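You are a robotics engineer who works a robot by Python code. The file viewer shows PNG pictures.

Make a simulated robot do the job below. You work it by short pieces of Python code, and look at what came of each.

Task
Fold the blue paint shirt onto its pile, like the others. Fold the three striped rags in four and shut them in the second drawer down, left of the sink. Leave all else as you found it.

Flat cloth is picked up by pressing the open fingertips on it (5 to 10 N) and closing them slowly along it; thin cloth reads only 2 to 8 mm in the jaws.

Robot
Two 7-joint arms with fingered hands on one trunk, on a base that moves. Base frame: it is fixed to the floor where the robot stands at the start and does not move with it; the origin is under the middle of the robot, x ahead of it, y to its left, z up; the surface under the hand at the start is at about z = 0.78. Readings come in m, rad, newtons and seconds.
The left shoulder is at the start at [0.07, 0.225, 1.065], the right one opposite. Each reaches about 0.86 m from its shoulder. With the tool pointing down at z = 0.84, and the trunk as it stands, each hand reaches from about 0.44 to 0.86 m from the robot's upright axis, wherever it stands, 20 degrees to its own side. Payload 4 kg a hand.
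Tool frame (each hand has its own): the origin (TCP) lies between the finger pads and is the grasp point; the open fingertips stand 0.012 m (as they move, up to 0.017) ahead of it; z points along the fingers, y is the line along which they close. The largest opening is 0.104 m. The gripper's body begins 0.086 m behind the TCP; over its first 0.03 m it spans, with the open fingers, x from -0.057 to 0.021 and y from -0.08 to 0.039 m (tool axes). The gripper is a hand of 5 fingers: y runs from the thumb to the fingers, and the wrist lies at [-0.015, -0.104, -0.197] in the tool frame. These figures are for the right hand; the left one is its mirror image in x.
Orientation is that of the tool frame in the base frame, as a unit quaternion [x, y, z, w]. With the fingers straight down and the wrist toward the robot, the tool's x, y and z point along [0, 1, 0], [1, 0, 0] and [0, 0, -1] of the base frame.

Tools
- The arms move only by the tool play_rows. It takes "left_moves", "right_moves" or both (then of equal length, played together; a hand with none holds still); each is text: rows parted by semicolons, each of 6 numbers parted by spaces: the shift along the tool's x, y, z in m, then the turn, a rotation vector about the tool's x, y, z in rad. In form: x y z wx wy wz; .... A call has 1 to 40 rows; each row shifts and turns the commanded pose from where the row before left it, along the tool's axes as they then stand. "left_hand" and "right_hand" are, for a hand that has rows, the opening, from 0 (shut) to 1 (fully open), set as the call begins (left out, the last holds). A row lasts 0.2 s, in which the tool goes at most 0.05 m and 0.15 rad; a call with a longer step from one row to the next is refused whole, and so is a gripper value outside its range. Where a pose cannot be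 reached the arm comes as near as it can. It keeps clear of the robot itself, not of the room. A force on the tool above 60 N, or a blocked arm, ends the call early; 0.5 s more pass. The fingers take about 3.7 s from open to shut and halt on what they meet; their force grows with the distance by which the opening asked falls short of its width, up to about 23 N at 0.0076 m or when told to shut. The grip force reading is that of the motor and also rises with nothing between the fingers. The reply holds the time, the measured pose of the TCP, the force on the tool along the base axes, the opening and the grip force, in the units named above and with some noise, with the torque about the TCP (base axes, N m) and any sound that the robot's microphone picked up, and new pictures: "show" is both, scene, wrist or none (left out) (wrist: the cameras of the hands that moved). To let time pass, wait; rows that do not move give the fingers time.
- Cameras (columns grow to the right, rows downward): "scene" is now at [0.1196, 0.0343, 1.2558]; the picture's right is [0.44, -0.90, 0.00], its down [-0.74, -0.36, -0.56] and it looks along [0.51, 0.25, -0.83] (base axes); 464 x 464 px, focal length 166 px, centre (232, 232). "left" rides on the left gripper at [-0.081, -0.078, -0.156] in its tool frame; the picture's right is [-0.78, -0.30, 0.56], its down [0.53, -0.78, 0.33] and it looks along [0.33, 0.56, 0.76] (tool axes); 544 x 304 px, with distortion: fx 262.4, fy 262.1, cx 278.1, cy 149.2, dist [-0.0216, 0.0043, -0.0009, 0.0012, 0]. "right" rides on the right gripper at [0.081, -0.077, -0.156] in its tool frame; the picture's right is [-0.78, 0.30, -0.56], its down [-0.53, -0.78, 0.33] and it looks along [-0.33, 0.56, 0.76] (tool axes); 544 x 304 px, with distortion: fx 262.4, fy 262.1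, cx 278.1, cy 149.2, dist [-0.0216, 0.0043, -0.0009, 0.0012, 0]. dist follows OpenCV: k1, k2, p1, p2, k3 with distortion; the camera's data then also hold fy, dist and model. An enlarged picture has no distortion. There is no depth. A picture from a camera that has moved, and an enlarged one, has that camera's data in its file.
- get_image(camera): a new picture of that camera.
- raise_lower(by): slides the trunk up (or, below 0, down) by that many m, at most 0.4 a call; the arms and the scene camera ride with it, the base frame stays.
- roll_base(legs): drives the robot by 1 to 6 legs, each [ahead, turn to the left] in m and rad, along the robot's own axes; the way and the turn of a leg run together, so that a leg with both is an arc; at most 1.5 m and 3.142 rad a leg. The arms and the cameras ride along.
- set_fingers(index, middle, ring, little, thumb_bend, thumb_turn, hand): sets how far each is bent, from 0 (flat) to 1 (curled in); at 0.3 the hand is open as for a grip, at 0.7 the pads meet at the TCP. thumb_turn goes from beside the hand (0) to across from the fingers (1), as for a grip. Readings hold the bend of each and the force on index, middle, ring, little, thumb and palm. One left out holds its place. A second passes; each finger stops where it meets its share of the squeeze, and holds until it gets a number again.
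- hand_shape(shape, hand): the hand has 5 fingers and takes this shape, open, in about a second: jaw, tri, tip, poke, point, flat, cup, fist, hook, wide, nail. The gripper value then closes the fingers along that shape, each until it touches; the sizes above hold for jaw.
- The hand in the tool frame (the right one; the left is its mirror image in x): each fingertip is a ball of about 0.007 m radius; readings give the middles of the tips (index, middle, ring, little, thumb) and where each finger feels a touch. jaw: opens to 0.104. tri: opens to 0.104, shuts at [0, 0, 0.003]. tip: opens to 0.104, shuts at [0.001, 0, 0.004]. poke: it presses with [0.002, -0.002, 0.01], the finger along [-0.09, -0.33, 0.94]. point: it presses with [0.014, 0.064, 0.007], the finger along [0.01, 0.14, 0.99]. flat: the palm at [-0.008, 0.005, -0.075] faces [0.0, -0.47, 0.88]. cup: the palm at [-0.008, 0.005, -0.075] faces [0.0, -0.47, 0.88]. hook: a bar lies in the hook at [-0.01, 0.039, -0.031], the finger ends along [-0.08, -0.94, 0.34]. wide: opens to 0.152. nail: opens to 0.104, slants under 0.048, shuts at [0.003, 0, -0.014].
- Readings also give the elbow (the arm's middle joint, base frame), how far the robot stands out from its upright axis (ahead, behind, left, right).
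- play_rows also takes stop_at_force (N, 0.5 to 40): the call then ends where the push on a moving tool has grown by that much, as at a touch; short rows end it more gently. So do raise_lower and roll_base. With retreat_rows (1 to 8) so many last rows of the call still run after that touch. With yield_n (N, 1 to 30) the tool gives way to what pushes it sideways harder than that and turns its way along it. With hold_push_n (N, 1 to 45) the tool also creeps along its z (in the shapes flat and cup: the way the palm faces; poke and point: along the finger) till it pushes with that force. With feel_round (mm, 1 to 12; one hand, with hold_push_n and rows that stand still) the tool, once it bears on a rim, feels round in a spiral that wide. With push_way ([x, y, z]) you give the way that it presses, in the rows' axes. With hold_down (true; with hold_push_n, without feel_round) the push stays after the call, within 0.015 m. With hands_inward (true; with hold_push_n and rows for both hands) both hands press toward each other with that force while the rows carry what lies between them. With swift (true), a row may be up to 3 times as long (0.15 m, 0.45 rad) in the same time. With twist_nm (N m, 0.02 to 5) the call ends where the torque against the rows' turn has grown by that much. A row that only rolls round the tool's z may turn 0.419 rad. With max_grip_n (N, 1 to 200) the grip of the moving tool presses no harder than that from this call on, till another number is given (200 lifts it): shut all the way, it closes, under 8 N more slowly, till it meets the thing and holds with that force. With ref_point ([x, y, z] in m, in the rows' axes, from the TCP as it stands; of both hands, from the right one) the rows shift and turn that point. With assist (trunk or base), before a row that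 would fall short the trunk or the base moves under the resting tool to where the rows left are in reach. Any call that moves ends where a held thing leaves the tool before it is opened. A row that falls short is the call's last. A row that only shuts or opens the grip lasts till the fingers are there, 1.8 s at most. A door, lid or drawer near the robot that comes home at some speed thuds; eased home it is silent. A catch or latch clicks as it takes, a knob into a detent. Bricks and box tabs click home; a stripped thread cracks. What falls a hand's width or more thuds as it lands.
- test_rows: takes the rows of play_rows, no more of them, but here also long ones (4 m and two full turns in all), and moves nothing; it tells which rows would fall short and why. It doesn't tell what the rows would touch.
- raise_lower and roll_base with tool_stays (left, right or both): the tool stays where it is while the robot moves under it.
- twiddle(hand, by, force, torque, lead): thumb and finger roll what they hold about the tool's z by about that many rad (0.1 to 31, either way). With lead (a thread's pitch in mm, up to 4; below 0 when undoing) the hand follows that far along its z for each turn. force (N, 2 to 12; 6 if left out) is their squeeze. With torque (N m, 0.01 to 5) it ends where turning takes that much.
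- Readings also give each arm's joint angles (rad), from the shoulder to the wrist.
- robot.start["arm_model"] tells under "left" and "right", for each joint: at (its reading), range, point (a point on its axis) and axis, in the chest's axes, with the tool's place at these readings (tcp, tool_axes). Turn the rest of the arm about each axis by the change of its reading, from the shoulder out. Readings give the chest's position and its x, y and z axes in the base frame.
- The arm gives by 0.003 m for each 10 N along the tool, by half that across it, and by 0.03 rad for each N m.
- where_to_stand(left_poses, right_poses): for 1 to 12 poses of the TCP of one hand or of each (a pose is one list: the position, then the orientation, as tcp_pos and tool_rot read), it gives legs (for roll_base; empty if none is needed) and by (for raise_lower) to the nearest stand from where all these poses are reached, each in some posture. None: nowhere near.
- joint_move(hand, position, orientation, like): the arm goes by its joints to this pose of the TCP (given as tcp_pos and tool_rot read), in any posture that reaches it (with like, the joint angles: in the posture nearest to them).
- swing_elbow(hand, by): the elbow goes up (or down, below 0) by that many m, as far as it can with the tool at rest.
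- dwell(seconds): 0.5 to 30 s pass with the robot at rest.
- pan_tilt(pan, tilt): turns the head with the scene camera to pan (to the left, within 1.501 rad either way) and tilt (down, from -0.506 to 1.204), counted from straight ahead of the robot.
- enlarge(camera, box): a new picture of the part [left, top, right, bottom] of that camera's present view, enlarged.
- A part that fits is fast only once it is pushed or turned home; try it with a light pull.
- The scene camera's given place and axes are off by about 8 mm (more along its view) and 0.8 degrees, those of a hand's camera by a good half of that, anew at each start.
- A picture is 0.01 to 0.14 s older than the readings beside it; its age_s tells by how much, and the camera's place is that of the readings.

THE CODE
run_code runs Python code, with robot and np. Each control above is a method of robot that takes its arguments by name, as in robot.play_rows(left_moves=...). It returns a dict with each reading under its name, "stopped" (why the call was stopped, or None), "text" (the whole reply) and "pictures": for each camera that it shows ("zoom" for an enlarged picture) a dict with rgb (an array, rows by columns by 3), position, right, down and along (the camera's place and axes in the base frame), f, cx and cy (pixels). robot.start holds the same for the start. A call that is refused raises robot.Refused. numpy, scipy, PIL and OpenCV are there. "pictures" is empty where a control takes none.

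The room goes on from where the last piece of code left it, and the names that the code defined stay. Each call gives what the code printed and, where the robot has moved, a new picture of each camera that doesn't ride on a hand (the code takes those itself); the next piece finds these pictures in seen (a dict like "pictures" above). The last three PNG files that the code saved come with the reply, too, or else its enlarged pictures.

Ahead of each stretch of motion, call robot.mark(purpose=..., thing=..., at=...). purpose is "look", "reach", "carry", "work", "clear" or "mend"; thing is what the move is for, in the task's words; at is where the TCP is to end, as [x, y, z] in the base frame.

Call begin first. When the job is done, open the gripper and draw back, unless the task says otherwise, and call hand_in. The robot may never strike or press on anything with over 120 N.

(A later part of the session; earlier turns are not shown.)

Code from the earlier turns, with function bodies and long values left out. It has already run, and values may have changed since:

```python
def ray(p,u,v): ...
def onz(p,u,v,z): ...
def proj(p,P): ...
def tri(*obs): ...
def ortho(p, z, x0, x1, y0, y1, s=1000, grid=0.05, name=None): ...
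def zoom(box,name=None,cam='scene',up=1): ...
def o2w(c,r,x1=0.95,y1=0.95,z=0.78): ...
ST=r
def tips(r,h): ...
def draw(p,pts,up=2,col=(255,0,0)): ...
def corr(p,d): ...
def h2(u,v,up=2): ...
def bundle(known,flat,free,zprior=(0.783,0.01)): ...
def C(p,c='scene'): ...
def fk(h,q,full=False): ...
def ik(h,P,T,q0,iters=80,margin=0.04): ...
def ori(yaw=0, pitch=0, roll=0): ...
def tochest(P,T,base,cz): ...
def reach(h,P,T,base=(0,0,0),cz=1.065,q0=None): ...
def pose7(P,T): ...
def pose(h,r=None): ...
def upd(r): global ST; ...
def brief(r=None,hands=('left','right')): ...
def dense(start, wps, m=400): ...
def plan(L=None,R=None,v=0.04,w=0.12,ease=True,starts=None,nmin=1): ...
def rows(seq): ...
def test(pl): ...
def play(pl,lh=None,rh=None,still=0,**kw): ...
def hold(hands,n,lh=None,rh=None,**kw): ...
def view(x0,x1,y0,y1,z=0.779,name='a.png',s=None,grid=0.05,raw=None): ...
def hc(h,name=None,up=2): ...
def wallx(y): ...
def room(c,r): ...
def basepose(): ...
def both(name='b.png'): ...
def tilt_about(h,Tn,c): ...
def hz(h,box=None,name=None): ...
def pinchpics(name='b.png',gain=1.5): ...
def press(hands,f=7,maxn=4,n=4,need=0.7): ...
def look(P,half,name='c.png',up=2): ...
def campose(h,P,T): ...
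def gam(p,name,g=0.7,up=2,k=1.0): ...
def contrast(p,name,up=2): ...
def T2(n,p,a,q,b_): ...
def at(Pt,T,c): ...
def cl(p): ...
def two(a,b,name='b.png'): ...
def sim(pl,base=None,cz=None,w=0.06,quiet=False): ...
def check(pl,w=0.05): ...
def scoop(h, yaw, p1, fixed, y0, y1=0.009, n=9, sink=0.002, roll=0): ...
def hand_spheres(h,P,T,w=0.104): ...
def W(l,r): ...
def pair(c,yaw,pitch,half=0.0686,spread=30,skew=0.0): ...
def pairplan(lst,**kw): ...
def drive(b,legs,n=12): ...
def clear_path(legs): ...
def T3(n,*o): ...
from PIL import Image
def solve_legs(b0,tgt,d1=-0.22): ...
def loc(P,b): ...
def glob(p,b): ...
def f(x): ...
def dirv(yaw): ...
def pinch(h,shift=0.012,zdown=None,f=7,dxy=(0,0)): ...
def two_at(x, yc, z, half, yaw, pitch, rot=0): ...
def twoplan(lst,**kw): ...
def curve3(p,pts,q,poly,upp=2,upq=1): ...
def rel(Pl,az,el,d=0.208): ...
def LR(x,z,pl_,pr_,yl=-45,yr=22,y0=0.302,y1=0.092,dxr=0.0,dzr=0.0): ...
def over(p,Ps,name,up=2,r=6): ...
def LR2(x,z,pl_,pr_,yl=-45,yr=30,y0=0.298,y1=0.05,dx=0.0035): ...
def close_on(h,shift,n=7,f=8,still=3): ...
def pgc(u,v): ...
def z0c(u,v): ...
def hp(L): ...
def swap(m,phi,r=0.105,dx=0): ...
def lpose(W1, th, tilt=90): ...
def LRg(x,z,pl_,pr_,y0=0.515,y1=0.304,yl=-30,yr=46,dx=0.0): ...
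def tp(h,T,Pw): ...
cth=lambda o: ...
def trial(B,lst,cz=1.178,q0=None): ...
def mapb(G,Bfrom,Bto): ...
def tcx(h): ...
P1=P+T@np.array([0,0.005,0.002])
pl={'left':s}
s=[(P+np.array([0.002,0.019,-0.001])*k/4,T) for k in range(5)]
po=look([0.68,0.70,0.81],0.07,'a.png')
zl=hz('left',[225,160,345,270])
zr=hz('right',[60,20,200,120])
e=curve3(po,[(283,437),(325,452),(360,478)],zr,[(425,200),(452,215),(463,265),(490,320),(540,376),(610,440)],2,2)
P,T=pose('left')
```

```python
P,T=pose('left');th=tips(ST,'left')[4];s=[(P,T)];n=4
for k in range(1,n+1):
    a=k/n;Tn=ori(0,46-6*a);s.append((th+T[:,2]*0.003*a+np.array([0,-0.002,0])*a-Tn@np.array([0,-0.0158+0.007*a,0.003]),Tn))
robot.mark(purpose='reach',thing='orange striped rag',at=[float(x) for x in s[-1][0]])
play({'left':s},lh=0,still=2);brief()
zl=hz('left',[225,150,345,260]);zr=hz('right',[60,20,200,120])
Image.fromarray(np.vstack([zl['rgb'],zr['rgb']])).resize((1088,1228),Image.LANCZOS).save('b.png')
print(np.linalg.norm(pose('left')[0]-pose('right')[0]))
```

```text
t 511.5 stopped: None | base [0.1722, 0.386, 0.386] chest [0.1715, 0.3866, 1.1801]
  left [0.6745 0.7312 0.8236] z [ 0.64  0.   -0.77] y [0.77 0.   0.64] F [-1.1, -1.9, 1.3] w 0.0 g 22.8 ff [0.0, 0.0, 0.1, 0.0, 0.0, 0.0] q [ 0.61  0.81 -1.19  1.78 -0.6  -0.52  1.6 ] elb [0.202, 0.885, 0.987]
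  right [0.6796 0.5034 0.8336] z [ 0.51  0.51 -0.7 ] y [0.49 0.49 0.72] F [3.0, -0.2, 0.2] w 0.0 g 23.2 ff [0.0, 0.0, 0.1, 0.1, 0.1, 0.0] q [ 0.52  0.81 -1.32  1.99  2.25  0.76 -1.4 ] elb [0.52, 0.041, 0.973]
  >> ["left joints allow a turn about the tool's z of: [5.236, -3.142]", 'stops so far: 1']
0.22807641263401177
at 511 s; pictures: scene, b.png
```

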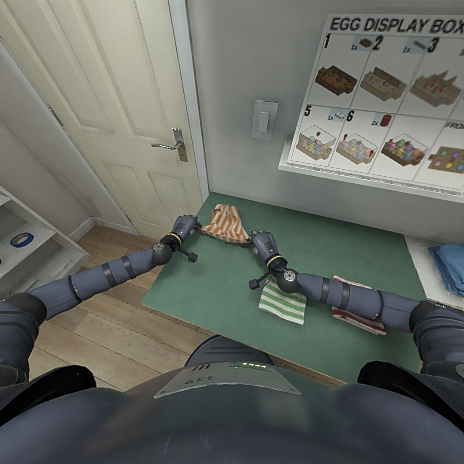

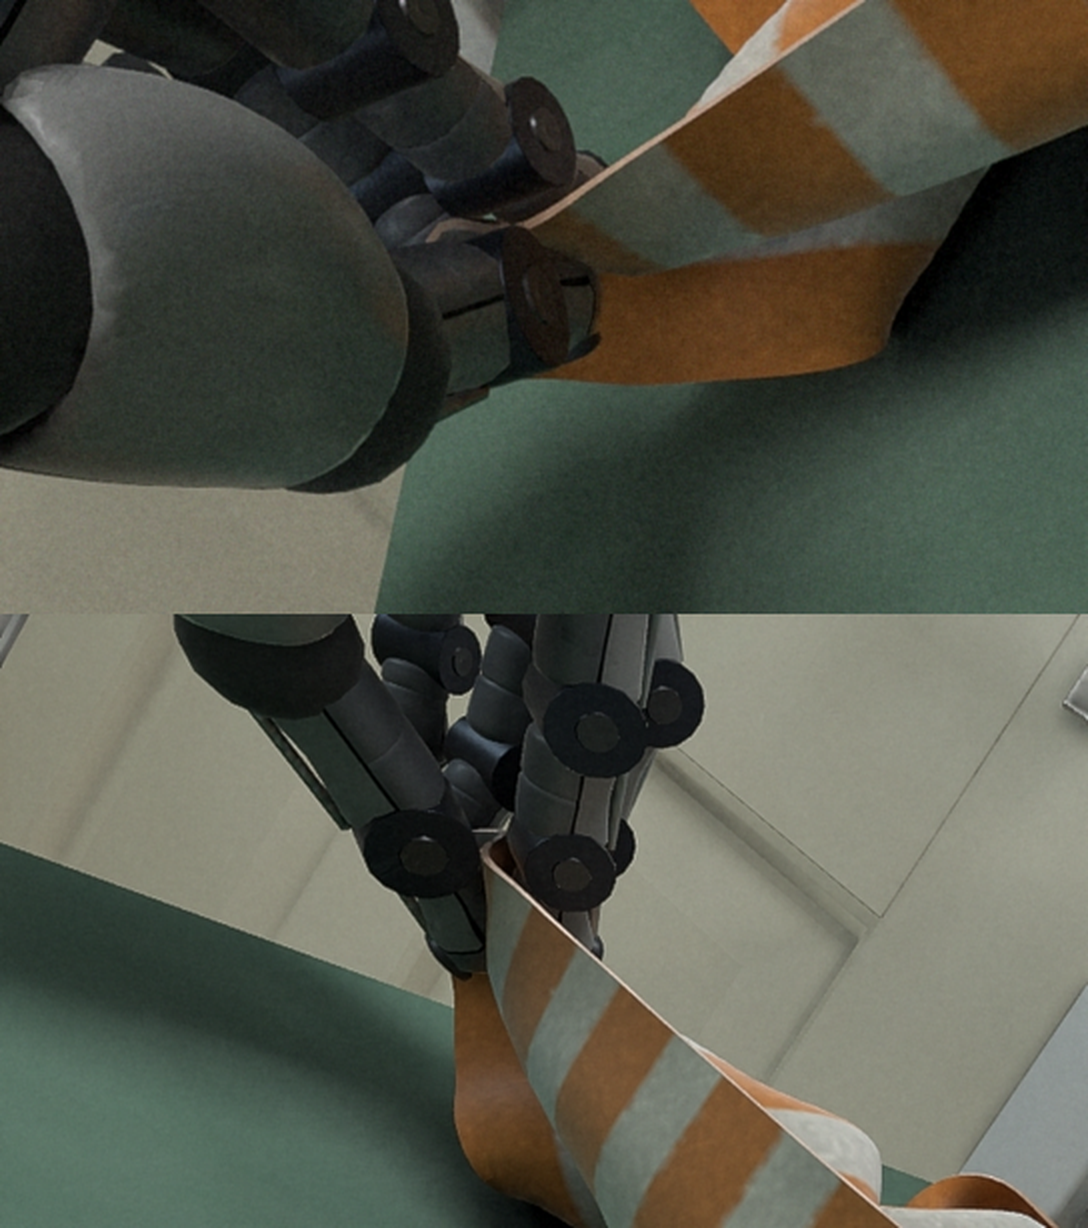

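```python
def LRo(x,z,pl_,pr_,y0=0.713,y1=0.483,yl=-15,yr=40,rl=0,rr=-6):
    return (np.array([x,y0,z]),ori(yl,pl_,rl)),(np.array([x,y1,z]),ori(yr,pr_,rr))
pl=twoplan([LRo(0.68,0.95,44,46,y0=0.722,y1=0.493,yl=-6,yr=42,rr=0),LRo(0.665,1.105,50,50,yl=-12,rr=0)],v=0.035)
if check(pl,w=W(0.01,0.01)):
    robot.mark(purpose='work',thing='orange striped rag',at=[0.665,0.598,1.105])
    play(pl);brief()
    if min(ST['left_gripper_force'],ST['right_gripper_force'])>15:
        upd(robot.roll_base(legs=[[-0.11,0.0]],tool_stays='both'));brief()
    po=look([0.665,0.60,0.96],0.24,'a.png');both('b.png')
```

```text
left err 0.0002 at 8/10 {'wall': (0.261, 5, 1), 'shelf': (0.222, 10, 0), 'tips': (0.023, 0, 3), 'table': (0.037, 0, 8)} q end [ 1.27  1.09 -1.31  2.15  0.12 -0.46  1.32]
right err 0.0306 at 10/10 {'wall': (0.258, 0, 5), 'shelf': (0.061, 7, 5), 'tips': (0.032, 0, 3), 'table': (0.039, 0, 8)} q end [ 2.21  0.73 -2.53  2.47  2.82  1.26 -0.87]
hands apart 0.149 at row 0 (12,12)
10 rows: ['right hand would fall short: row 8, 9, 10 (row 8: joint 4, 5 at its end (1 is at the shoulder); short by 0.016 m and 0.0 rad; the last pose is in reach with the trunk moved by 0.05 m; with assist the robot looks for a place from which the rows are in reach)']
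NOT PLAYED
at 511 s; pictures: scene
```

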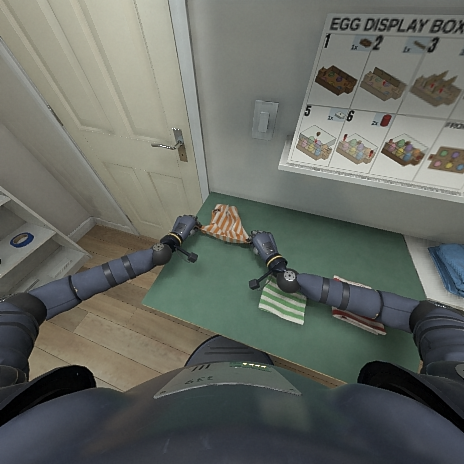

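```python
robot.mark(purpose='work',thing='orange striped rag',at=[0.677,0.617,0.83])
upd(robot.roll_base(legs=[[-0.115,0.0]],tool_stays='both'));brief()
def qtrace(h,s,k=1):
    q=np.array(ST[h+'_joint angles'])
    for i,(P,T) in enumerate(s):
        q,e=reach(h,P,T,basepose(),ST['chest position'][2],q)
        if i%k==0 or i==len(s)-1: print(i,np.round(P,3),round(float(e),3),np.round(q,2))
pl=twoplan([LRo(0.68,0.87,42,44,y0=0.727,y1=0.503,yl=-3,yr=66,rr=0),LRo(0.68,0.97,44,40,y0=0.72,y1=0.496,yl=-8,yr=66,rr=0),LRo(0.665,1.105,50,48,yl=-12,yr=42,rr=0)],v=0.035)
qtrace('right',pl['right']);check(pl,w=W(0.01,0.01))
```

```text
t 514.6 stopped: None | base [0.0659, 0.3433, 0.383] chest [0.0647, 0.3435, 1.1798]
  left [0.6742 0.7316 0.8237] z [ 0.64  0.   -0.77] y [0.77 0.   0.64] F [-1.4, -0.8, -0.8] w 0.0 g 23.2 ff [0.0, 0.0, 0.0, 0.1, 0.0, 0.0] q [ 0.8   0.6  -1.18  1.33 -0.54 -0.28  1.6 ] elb [0.175, 0.815, 0.989]
  right [0.6794 0.5036 0.8336] z [ 0.51  0.51 -0.7 ] y [0.49 0.49 0.72] F [1.6, -0.8, 0.9] w 0.0 g 23.4 ff [0.0, 0.0, 0.0, 0.0, 0.1, 0.1] q [ 0.7   0.66 -1.27  1.63  2.33  0.54 -1.35] elb [0.451, 0.054, 0.976]
  >> ['stops so far: 1']
0 [0.679 0.504 0.834] 0.0 [ 0.7   0.66 -1.27  1.63  2.33  0.54 -1.35]
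1 [0.68  0.504 0.835] 0.0 [ 0.71  0.68 -1.26  1.62  2.31  0.46 -1.32]
2 [0.68  0.503 0.843] 0.0 [ 0.73  0.71 -1.24  1.6   2.26  0.3  -1.26]
3 [0.68  0.503 0.857] 0.0 [ 0.74  0.73 -1.18  1.59  2.21  0.12 -1.22]
4 [0.68  0.503 0.875] 0.0 [ 0.78  0.75 -1.16  1.58  2.22 -0.02 -1.21]
5 [0.68  0.501 0.906] 0.0 [ 1.02  0.82 -1.42  1.65  2.32  0.08 -1.12]
6 [0.68  0.498 0.939] 0.0 [ 1.24  0.86 -1.63  1.71  2.44  0.14 -1.11]
7 [0.68  0.496 0.971] 0.0 [ 1.45  0.88 -1.79  1.76  2.57  0.16 -1.11]
8 [0.679 0.493 1.003] 0.0 [ 1.61  0.88 -1.94  1.87  2.71  0.35 -1.13]
9 [0.676 0.49  1.035] 0.0 [ 1.76  0.87 -2.05  1.97  2.82  0.53 -1.14]
10 [0.671 0.487 1.067] 0.0 [ 2.09  0.72 -2.39  2.05  2.82  0.75 -0.86]
11 [0.667 0.484 1.094] 0.013 [ 2.22  0.64 -2.53  2.1   2.82  0.88 -0.71]
12 [0.665 0.483 1.105] 0.022 [ 2.23  0.64 -2.53  2.12  2.82  0.92 -0.71]
left err 0.0003 at 6/12 {'wall': (0.26, 7, 1), 'shelf': (0.221, 11, 0), 'tips': (0.023, 0, 3), 'table': (0.037, 0, 8)} q end [ 1.51  0.87 -1.57  1.69  0.   -0.23  1.53]
right err 0.0215 at 12/12 {'wall': (0.246, 7, 5), 'shelf': (0.05, 9, 5), 'tips': (0.032, 0, 3), 'table': (0.039, 0, 8)} q end [ 2.23  0.64 -2.53  2.12  2.82  0.92 -0.71]
hands apart 0.150 at row 0 (12,12)
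12 rows: ['every row is in reach']
at 515 s; pictures: scene
```

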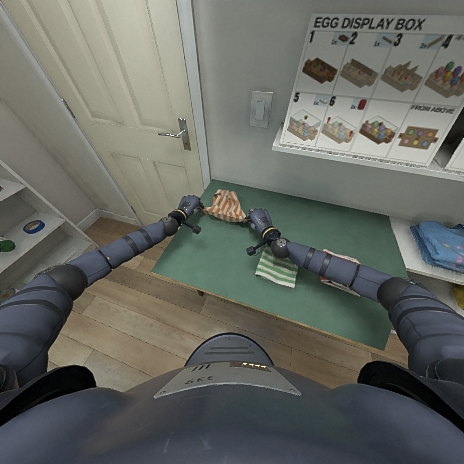

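```python
lift=[LRo(0.68,0.865,42,42,y0=0.727,y1=0.505,yl=-3,yr=80,rr=0),LRo(0.68,0.975,44,34,y0=0.72,y1=0.498,yl=-8,yr=76,rr=0),LRo(0.665,1.105,50,44,yl=-12,yr=44,rr=0)]
down=[LRo(0.56,0.985,35,32),LRo(0.435,0.88,16,16,rr=-10)]
fold=[LRo(0.47,0.895,14,14,rr=-10),LRo(0.52,0.897,9,9,rr=-10),LRo(0.58,0.86,0,0,rr=-10),LRo(0.615,0.815,-6,-6,rr=-10)]
pl=twoplan(lift,v=0.035);qtrace('right',pl['right']);check(pl,w=W(0.01,0.01))
pa=twoplan(lift+down+fold,v=0.035);qtrace('right',pa['right'],3);qtrace('left',pa['left'],3);check(pa,w=W(0.01,0.01))
```

```text
0 [0.679 0.504 0.834] 0.0 [ 0.7   0.66 -1.27  1.63  2.33  0.54 -1.35]
1 [0.679 0.504 0.834] 0.0 [ 0.71  0.68 -1.26  1.62  2.3   0.46 -1.32]
2 [0.68  0.504 0.836] 0.0 [ 0.72  0.7  -1.22  1.58  2.22  0.28 -1.24]
3 [0.68  0.505 0.841] 0.0 [ 0.68  0.69 -1.1   1.54  2.11  0.06 -1.19]
4 [0.68  0.505 0.848] 0.0 [ 0.63  0.65 -0.95  1.49  2.08 -0.17 -1.24]
5 [0.68  0.505 0.857] 0.0 [ 0.64  0.63 -0.87  1.42  2.12 -0.37 -1.3 ]
6 [0.68  0.505 0.87 ] 0.0 [ 0.71  0.63 -0.89  1.39  2.14 -0.49 -1.29]
7 [0.68  0.503 0.903] 0.0 [ 0.84  0.72 -1.03  1.49  2.04 -0.41 -1.05]
8 [0.68  0.501 0.937] 0.0 [ 0.98  0.78 -1.16  1.57  1.94 -0.37 -0.81]
9 [0.68  0.498 0.97 ] 0.0 [ 1.14  0.83 -1.28  1.63  1.81 -0.35 -0.56]
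10 [0.679 0.496 1.   ] 0.0 [ 1.29  0.88 -1.43  1.74  1.37 -0.25 -0.  ]
11 [0.677 0.493 1.028] 0.0 [ 1.17  0.89 -1.23  1.85  0.89 -0.39  0.45]
12 [0.674 0.49  1.054] 0.0 [ 1.08  0.87 -1.07  1.95  0.64 -0.56  0.67]
13 [0.67  0.487 1.078] 0.0 [ 1.03  0.83 -0.98  2.03  0.47 -0.73  0.81]
14 [0.667 0.484 1.098] 0.0 [ 1.02  0.8  -0.93  2.09  0.35 -0.88  0.9 ]
15 [0.665 0.483 1.105] 0.0 [ 1.02  0.78 -0.92  2.11  0.31 -0.94  0.93]
left err 0.0003 at 9/15 {'wall': (0.26, 9, 1), 'shelf': (0.221, 13, 0), 'tips': (0.023, 0, 3), 'table': (0.037, 0, 8)} q end [ 1.51  0.87 -1.57  1.69  0.   -0.23  1.53]
right err 0.0003 at 8/15 {'wall': (0.242, 9, 5), 'shelf': (0.043, 11, 5), 'tips': (0.032, 0, 3), 'table': (0.039, 0, 8)} q end [ 1.02  0.78 -0.92  2.11  0.31 -0.94  0.93]
hands apart 0.150 at row 0 (12,12)
15 rows: ['every row is in reach']
0 [0.679 0.504 0.834] 0.0 [ 0.7   0.66 -1.27  1.63  2.33  0.54 -1.35]
3 [0.68  0.505 0.841] 0.0 [ 0.67  0.69 -1.1   1.54  2.11  0.06 -1.19]
6 [0.68  0.505 0.873] 0.0 [ 0.72  0.64 -0.9   1.4   2.13 -0.48 -1.27]
9 [0.68  0.498 0.974] 0.0 [ 1.16  0.83 -1.3   1.64  1.8  -0.35 -0.53]
12 [0.674 0.487 1.072] 0.0 [ 1.12  0.88 -1.08  1.96  0.65 -0.59  0.7 ]
15 [0.644 0.483 1.084] 0.0 [ 1.03  0.76 -0.99  2.17  0.27 -1.08  0.98]
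18 [0.579 0.483 1.005] 0.0 [ 0.9   0.67 -1.12  2.3   0.05 -1.35  1.05]
21 [0.504 0.483 0.935] 0.0 [ 0.79  0.54 -1.28  2.36 -0.11 -1.59  1.07]
24 [0.44  0.483 0.883] 0.0 [ 0.71  0.39 -1.38  2.33 -0.13 -1.79  1.06]
27 [0.539 0.483 0.892] 0.0 [ 0.84  0.47 -1.15  2.11  0.28 -1.62  0.89]
30 [0.609 0.483 0.825] 0.0 [ 0.87  0.44 -1.13  1.72  0.46 -1.43  0.7 ]
31 [0.615 0.483 0.815] 0.0 [ 0.87  0.42 -1.13  1.67  0.48 -1.41  0.68]
0 [0.674 0.732 0.824] 0.0 [ 0.8   0.6  -1.18  1.32 -0.54 -0.28  1.6 ]
3 [0.678 0.73  0.834] 0.0 [ 0.81  0.6  -1.17  1.32 -0.55 -0.25  1.6 ]
6 [0.68  0.726 0.874] 0.0 [ 0.9   0.66 -1.24  1.4  -0.47 -0.25  1.59]
9 [0.68  0.72  0.974] 0.0 [ 1.21  0.77 -1.46  1.55 -0.2  -0.26  1.55]
12 [0.674 0.715 1.072] 0.0 [ 1.46  0.84 -1.58  1.65 -0.01 -0.25  1.53]
15 [0.644 0.713 1.084] 0.0 [ 1.61  0.92 -1.71  1.75  0.1  -0.22  1.5 ]
18 [0.579 0.713 1.005] 0.0 [ 1.57  1.04 -1.82  1.91  0.08 -0.23  1.46]
21 [0.504 0.713 0.935] 0.0 [ 1.6   1.16 -2.01  2.05  0.12 -0.27  1.38]
24 [0.44  0.713 0.883] 0.0 [ 1.79  1.17 -2.31  2.14  0.34 -0.34  1.19]
27 [0.539 0.713 0.892] 0.0 [ 2.    0.67 -2.53  1.8   0.89 -0.19  1.07]
30 [0.609 0.713 0.825] 0.0 [ 1.7   0.44 -2.33  1.3   1.86 -0.38  0.11]
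31 [0.615 0.713 0.815] 0.0 [ 1.66  0.42 -2.3   1.23  1.89 -0.42  0.06]
left err 0.0003 at 9/31 {'wall': (0.26, 9, 1), 'shelf': (0.22, 13, 0), 'tips': (0.021, 31, 0), 'table': (0.037, 0, 8)} q end [ 1.66  0.42 -2.3   1.23  1.89 -0.42  0.06]
right err 0.0002 at 10/31 {'wall': (0.242, 9, 5), 'shelf': (0.041, 11, 5), 'tips': (0.02, 31, 0), 'table': (0.039, 0, 8)} q end [ 0.87  0.42 -1.13  1.67  0.48 -1.41  0.68]
hands apart 0.071 at row 31 (12,12)
31 rows: ['every row is in reach']
at 515 s; pictures: scene
```

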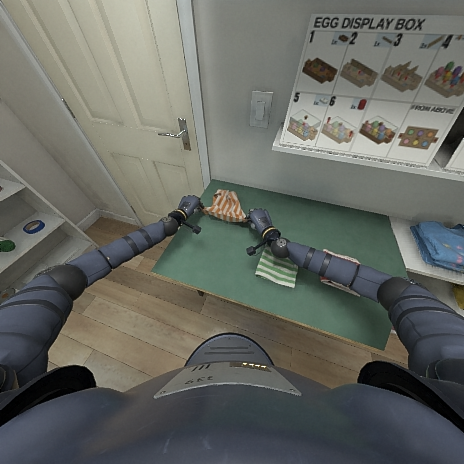

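```python
lift=[LRo(0.676,0.865,42,42,y0=0.727,y1=0.505,yl=-3,yr=80,rr=0),LRo(0.668,0.975,44,34,y0=0.72,y1=0.498,yl=-8,yr=76,rr=0),LRo(0.66,1.105,50,44,yl=-12,yr=44,rr=0)]
pl=twoplan(lift,v=0.033)
if check(pl,w=W(0.01,0.01)):
    robot.mark(purpose='work',thing='orange striped rag',at=[0.66,0.598,1.105])
    play(pl,still=2);brief()
    po=look([0.665,0.60,0.96],0.24,'a.png');both('b.png')
```

```text
left err 0.0003 at 9/15 {'wall': (0.266, 6, 1), 'shelf': (0.224, 15, 0), 'tips': (0.023, 0, 3), 'table': (0.037, 0, 8)} q end [ 1.5   0.89 -1.56  1.71  0.01 -0.23  1.52]
right err 0.0003 at 10/15 {'wall': (0.247, 5, 5), 'shelf': (0.056, 11, 5), 'tips': (0.032, 0, 3), 'table': (0.039, 0, 8)} q end [ 1.01  0.78 -0.92  2.13  0.3  -0.95  0.94]
hands apart 0.150 at row 0 (12,12)
15 rows: ['every row is in reach']
t 518.2 stopped: None | base [0.066, 0.3434, 0.383] chest [0.0646, 0.3436, 1.1805]
  left [0.6598 0.7132 1.1053] z [ 0.75 -0.16 -0.64] y [ 0.63 -0.13  0.77] F [0.0, -1.7, -1.1] w 0.0 g 23.3 ff [0.1, 0.1, 0.0, 0.0, 0.0, 0.0] q [ 1.49  0.89 -1.55  1.71  0.02 -0.23  1.51] elb [0.161, 0.888, 1.163]
  right [0.6602 0.4833 1.1057] z [ 0.5   0.48 -0.72] y [0.52 0.5  0.69] F [3.9, 0.2, -0.4] w 0.0 g 22.8 ff [0.1, 0.0, 0.0, 0.0, 0.0, 0.1] q [ 0.93  0.73 -0.82  2.13  0.32 -0.98  0.84] elb [0.49, 0.047, 1.039]
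  >> ["left joints allow a turn about the tool's z of: [5.236, -2.967]", "right joints allow a turn about the tool's z of: [1.571, -4.014]", 'stops so far: 1']
at 519 s; pictures: scene, a.png, b.png
```

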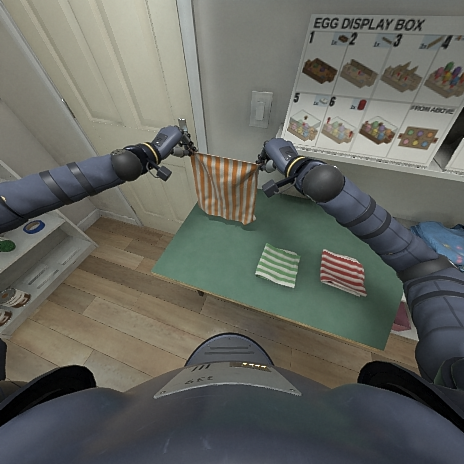

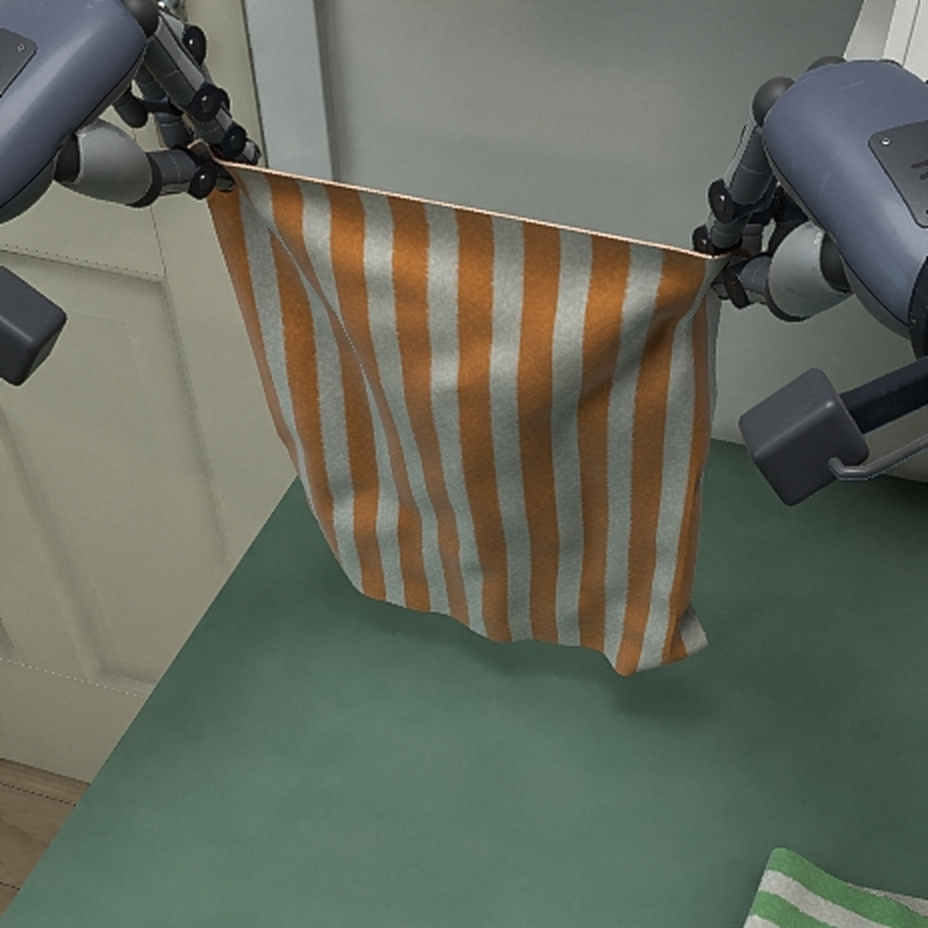

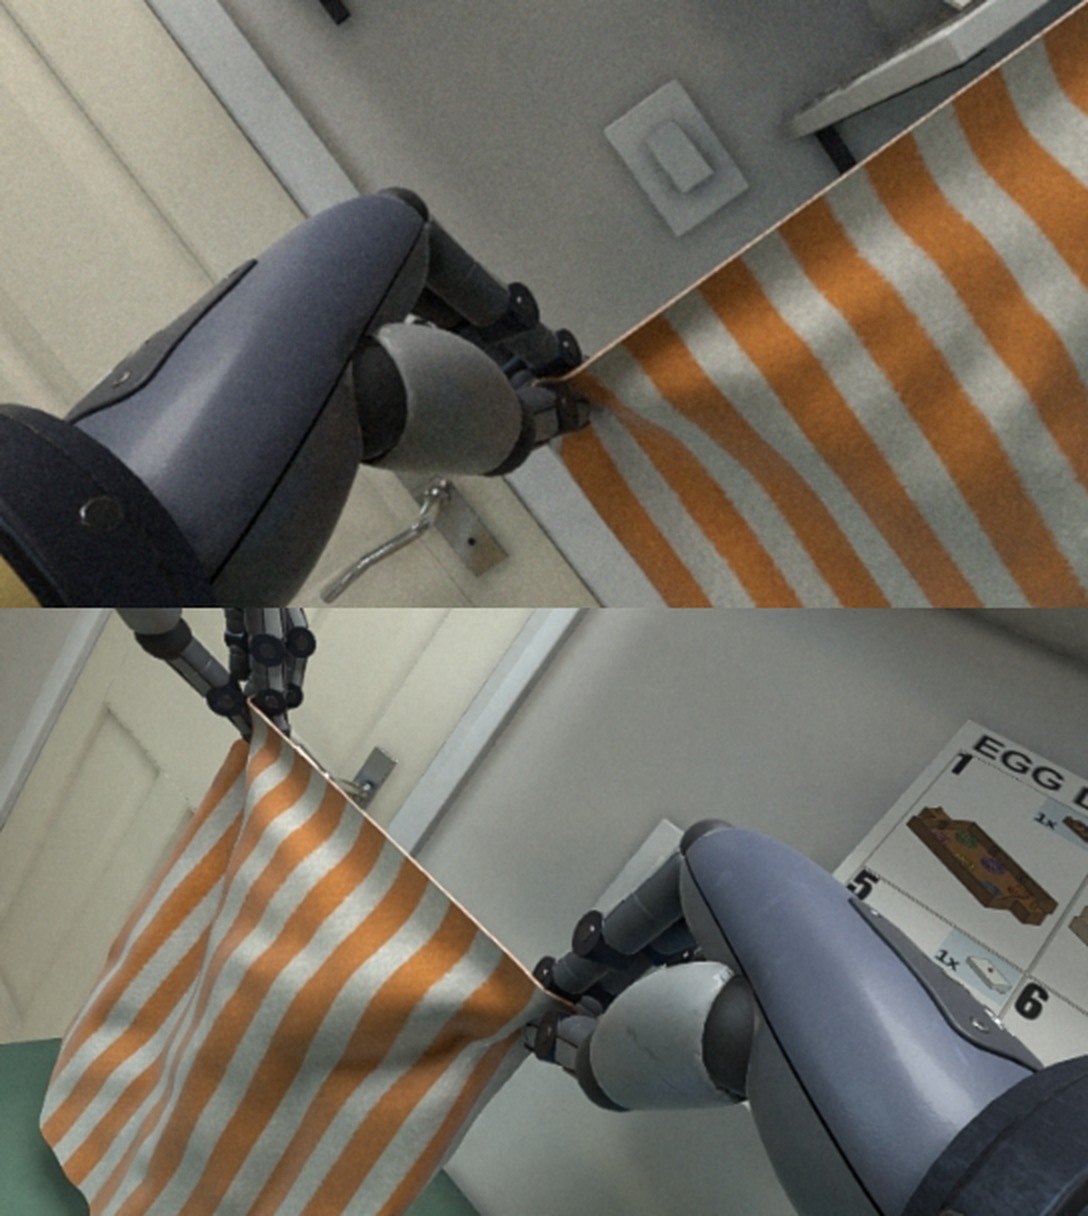

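```python
down=[LRo(0.655,1.072,48,42,yl=-12,yr=44,rr=0),LRo(0.555,0.975,35,32,yr=44),LRo(0.44,0.882,16,16,yr=44,rr=-10)]
pl=twoplan(down,v=0.022)
if check(pl,w=W(0.01,0.01)):
    robot.mark(purpose='work',thing='orange striped rag',at=[0.44,0.598,0.882])
    play(pl,still=1);brief()
    zz=view(0.33,0.78,0.38,0.83,name='a.png',raw='b.png');both('c.png')
```

```text
left err 0.0003 at 11/17 {'wall': (0.28, 0, 1), 'shelf': (0.224, 1, 0), 'tips': (0.085, 17, 3), 'table': (0.126, 17, 8)} q end [ 1.75  1.18 -2.28  2.14  0.32 -0.34  1.18]
right err 0.0002 at 1/17 {'wall': (0.278, 0, 5), 'shelf': (0.07, 0, 5), 'tips': (0.085, 17, 3), 'table': (0.093, 17, 13)} q end [ 0.57  0.4  -1.26  2.34 -0.18 -1.69  0.89]
hands apart 0.128 at row 17 (12,12)
17 rows: ['every row is in reach']
t 524.5 stopped: None | base [0.066, 0.3434, 0.383] chest [0.0646, 0.3434, 1.1796]
  left [0.4391 0.7131 0.8829] z [ 0.26 -0.07 -0.96] y [ 0.93 -0.25  0.27] F [1.5, -0.9, 0.9] w 0.0 g 23.0 ff [0.1, 0.0, 0.0, 0.1, 0.1, 0.0] q [ 1.7   1.2  -2.21  2.15  0.43 -0.35  1.06] elb [0.056, 0.909, 1.186]
  right [0.4408 0.4831 0.8801] z [ 0.32  0.06 -0.94] y [0.69 0.67 0.28] F [1.9, -1.5, 0.4] w 0.0 g 22.7 ff [0.1, 0.0, 0.0, 0.0, 0.1, 0.0] q [ 0.56  0.4  -1.26  2.34 -0.19 -1.69  0.89] elb [0.414, 0.122, 0.92]
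  >> ["left joints allow a turn about the tool's z of: [0.175, -2.443]", "right joints allow a turn about the tool's z of: [1.047, -4.887]", 'stops so far: 1']
at 525 s; pictures: scene, b.png, a.png, c.png
```

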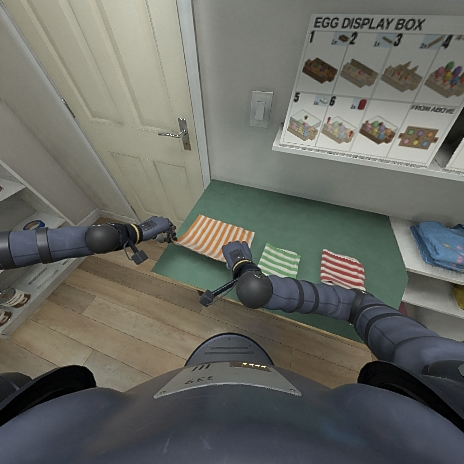

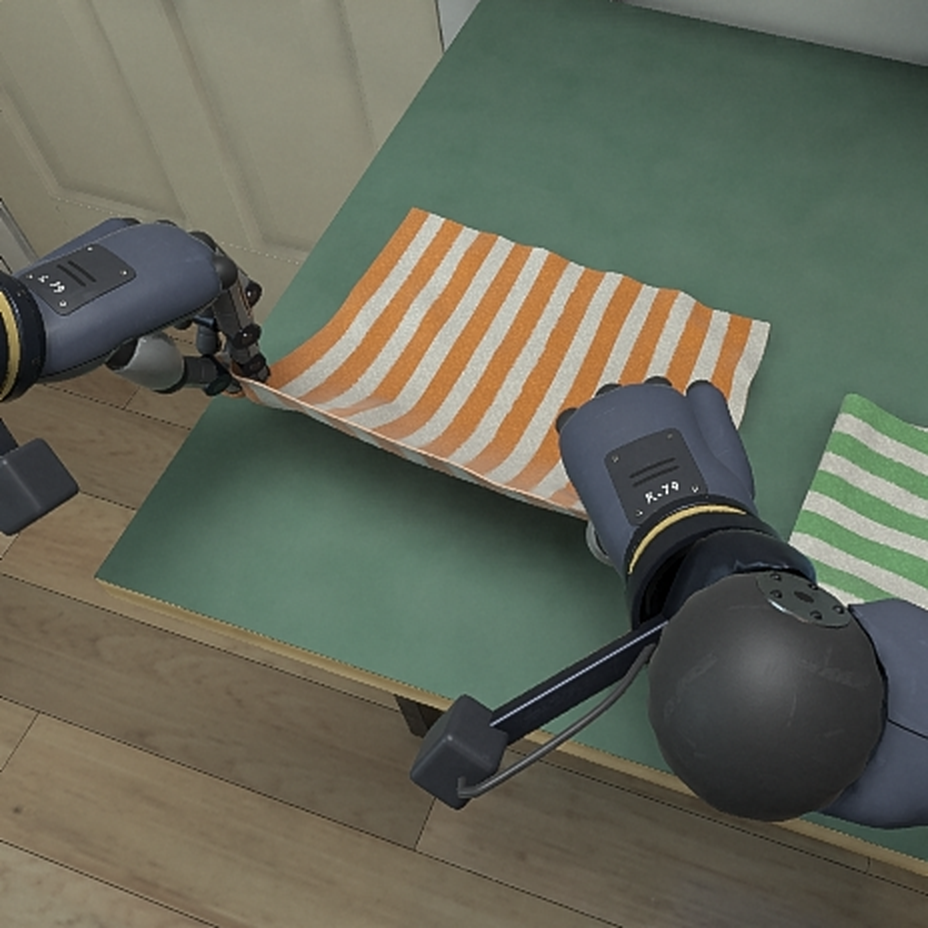

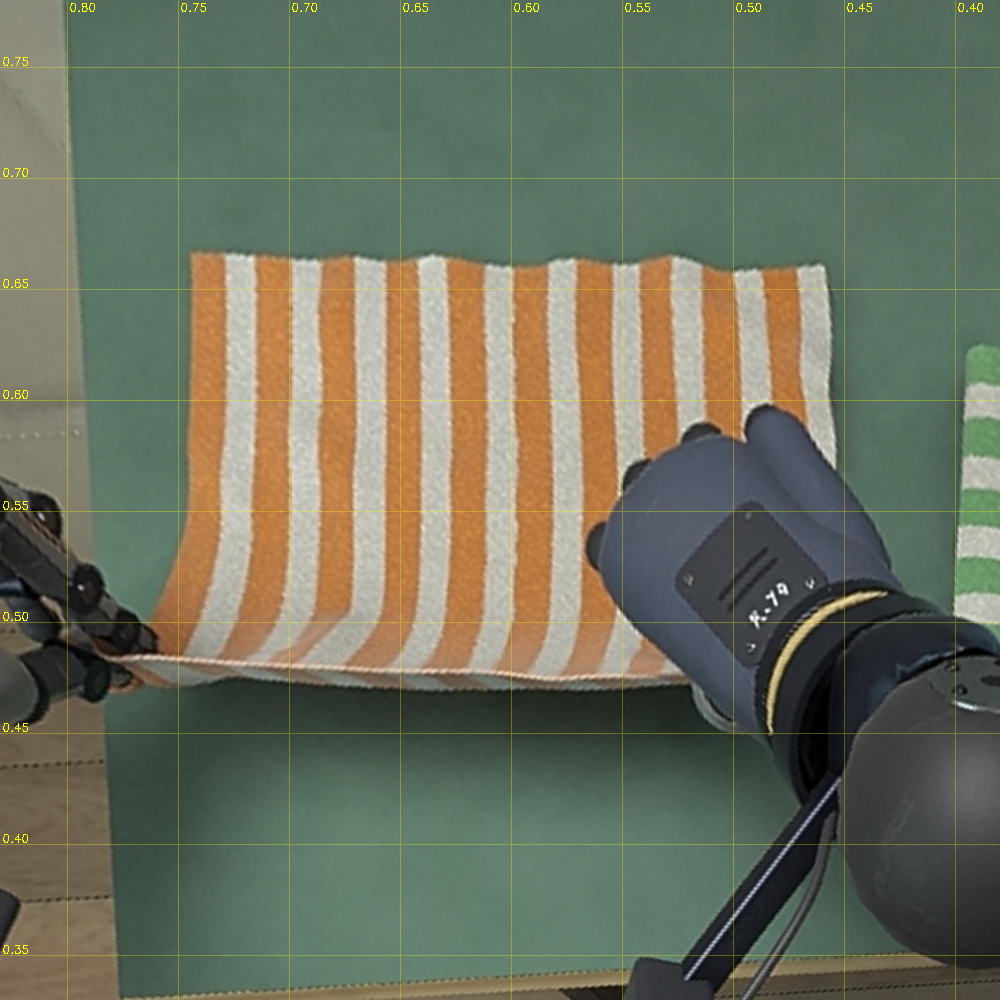

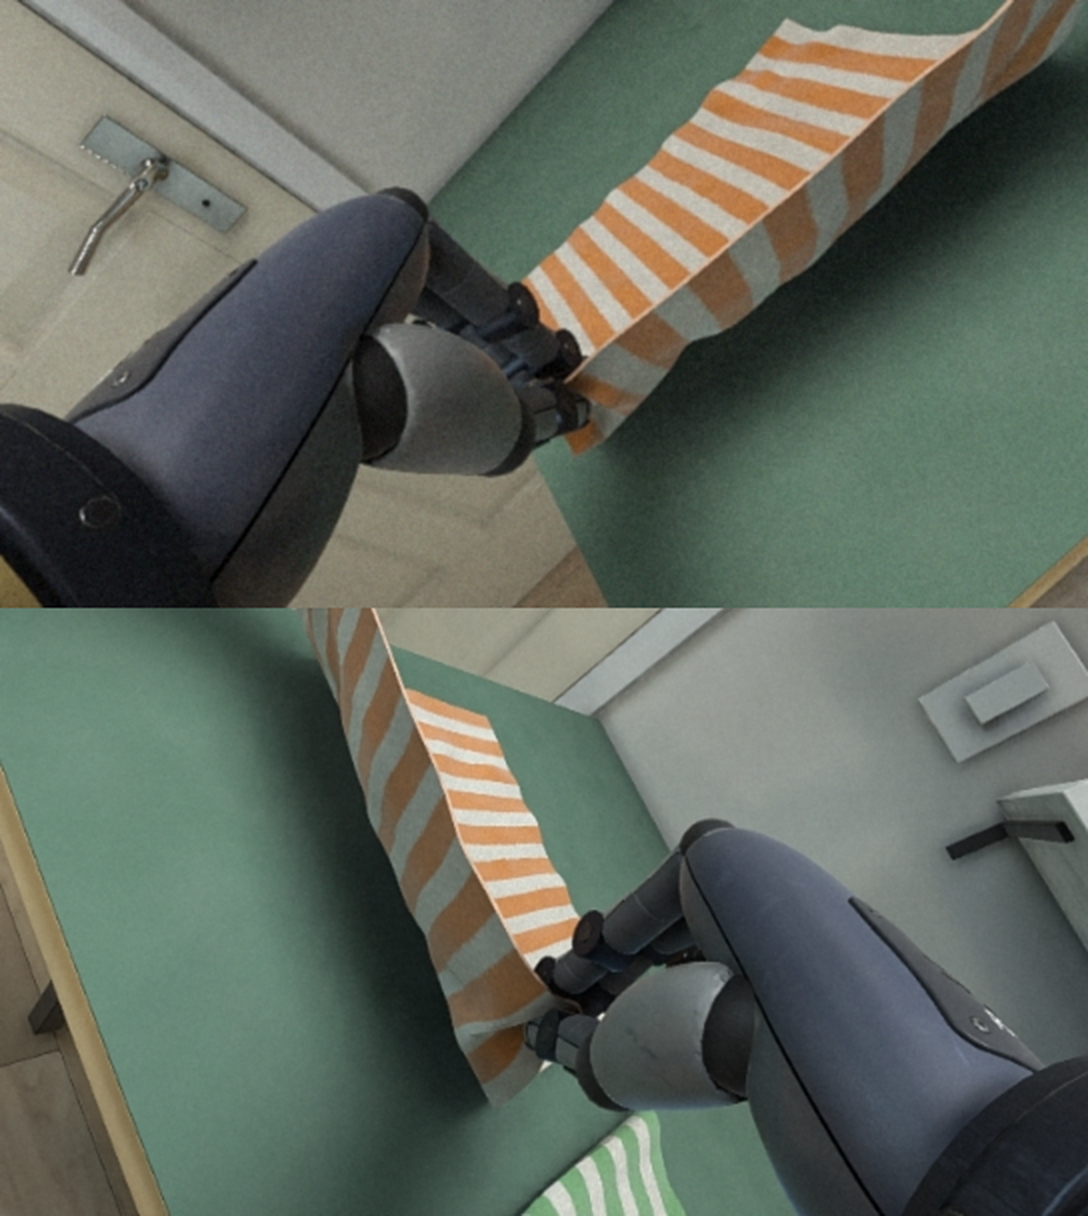

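```python
kw=dict(y0=0.715,y1=0.485,yr=44,rr=-10)
fold=[LRo(0.475,0.897,14,14,**kw),LRo(0.53,0.90,9,9,**kw),LRo(0.595,0.863,0,2,**kw),LRo(0.629,0.820,-6,-4,**kw)]
pl=twoplan(fold,v=0.022)
if check(pl,w=W(0.01,0.01)):
    robot.mark(purpose='work',thing='orange striped rag',at=[0.629,0.60,0.82])
    play(pl,still=1);brief()
    zz=view(0.40,0.78,0.40,0.80,name='a.png',raw='b.png');ql,qr=both('c.png')
```

```text
left err 0.0003 at 7/12 {'wall': (0.268, 12, 7), 'shelf': (0.259, 12, 12), 'tips': (0.026, 12, 0), 'table': (0.057, 12, 4)} q end [ 1.63  0.4  -2.25  1.16  1.93 -0.47 -0.01]
right err 0.0003 at 12/12 {'wall': (0.283, 12, 5), 'shelf': (0.176, 9, 7), 'tips': (0.025, 12, 0), 'table': (0.057, 12, 4)} q end [ 0.8   0.4  -1.    1.66  0.43 -1.38  0.52]
hands apart 0.085 at row 12 (12,12)
12 rows: ['every row is in reach']
t 527.9 stopped: None | base [0.0659, 0.3434, 0.383] chest [0.0645, 0.3435, 1.1801]
  left [0.6291 0.7156 0.8205] z [-0.09  0.03 -1.  ] y [ 0.96 -0.26 -0.1 ] F [-0.9, -0.9, 2.4] w 0.0 g 23.2 ff [0.1, 0.0, 0.0, 0.1, 0.0, 0.0] q [ 1.53  0.46 -2.02  1.17  1.69 -0.58  0.06] elb [0.276, 0.814, 1.158]
  right [0.6291 0.4852 0.8198] z [ 0.07 -0.17 -0.98] y [ 0.72  0.69 -0.07] F [0.5, 0.6, 0.1] w 0.0 g 22.8 ff [0.0, 0.0, 0.0, 0.0, 0.0, 0.0] q [ 0.79  0.4  -1.    1.66  0.44 -1.37  0.52] elb [0.468, 0.141, 0.97]
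  >> ["left joints allow a turn about the tool's z of: [0.873, 0.0]", "right joints allow a turn about the tool's z of: [1.571, -2.094]", 'stops so far: 1']
at 528 s; pictures: scene, b.png, a.png, c.png
```

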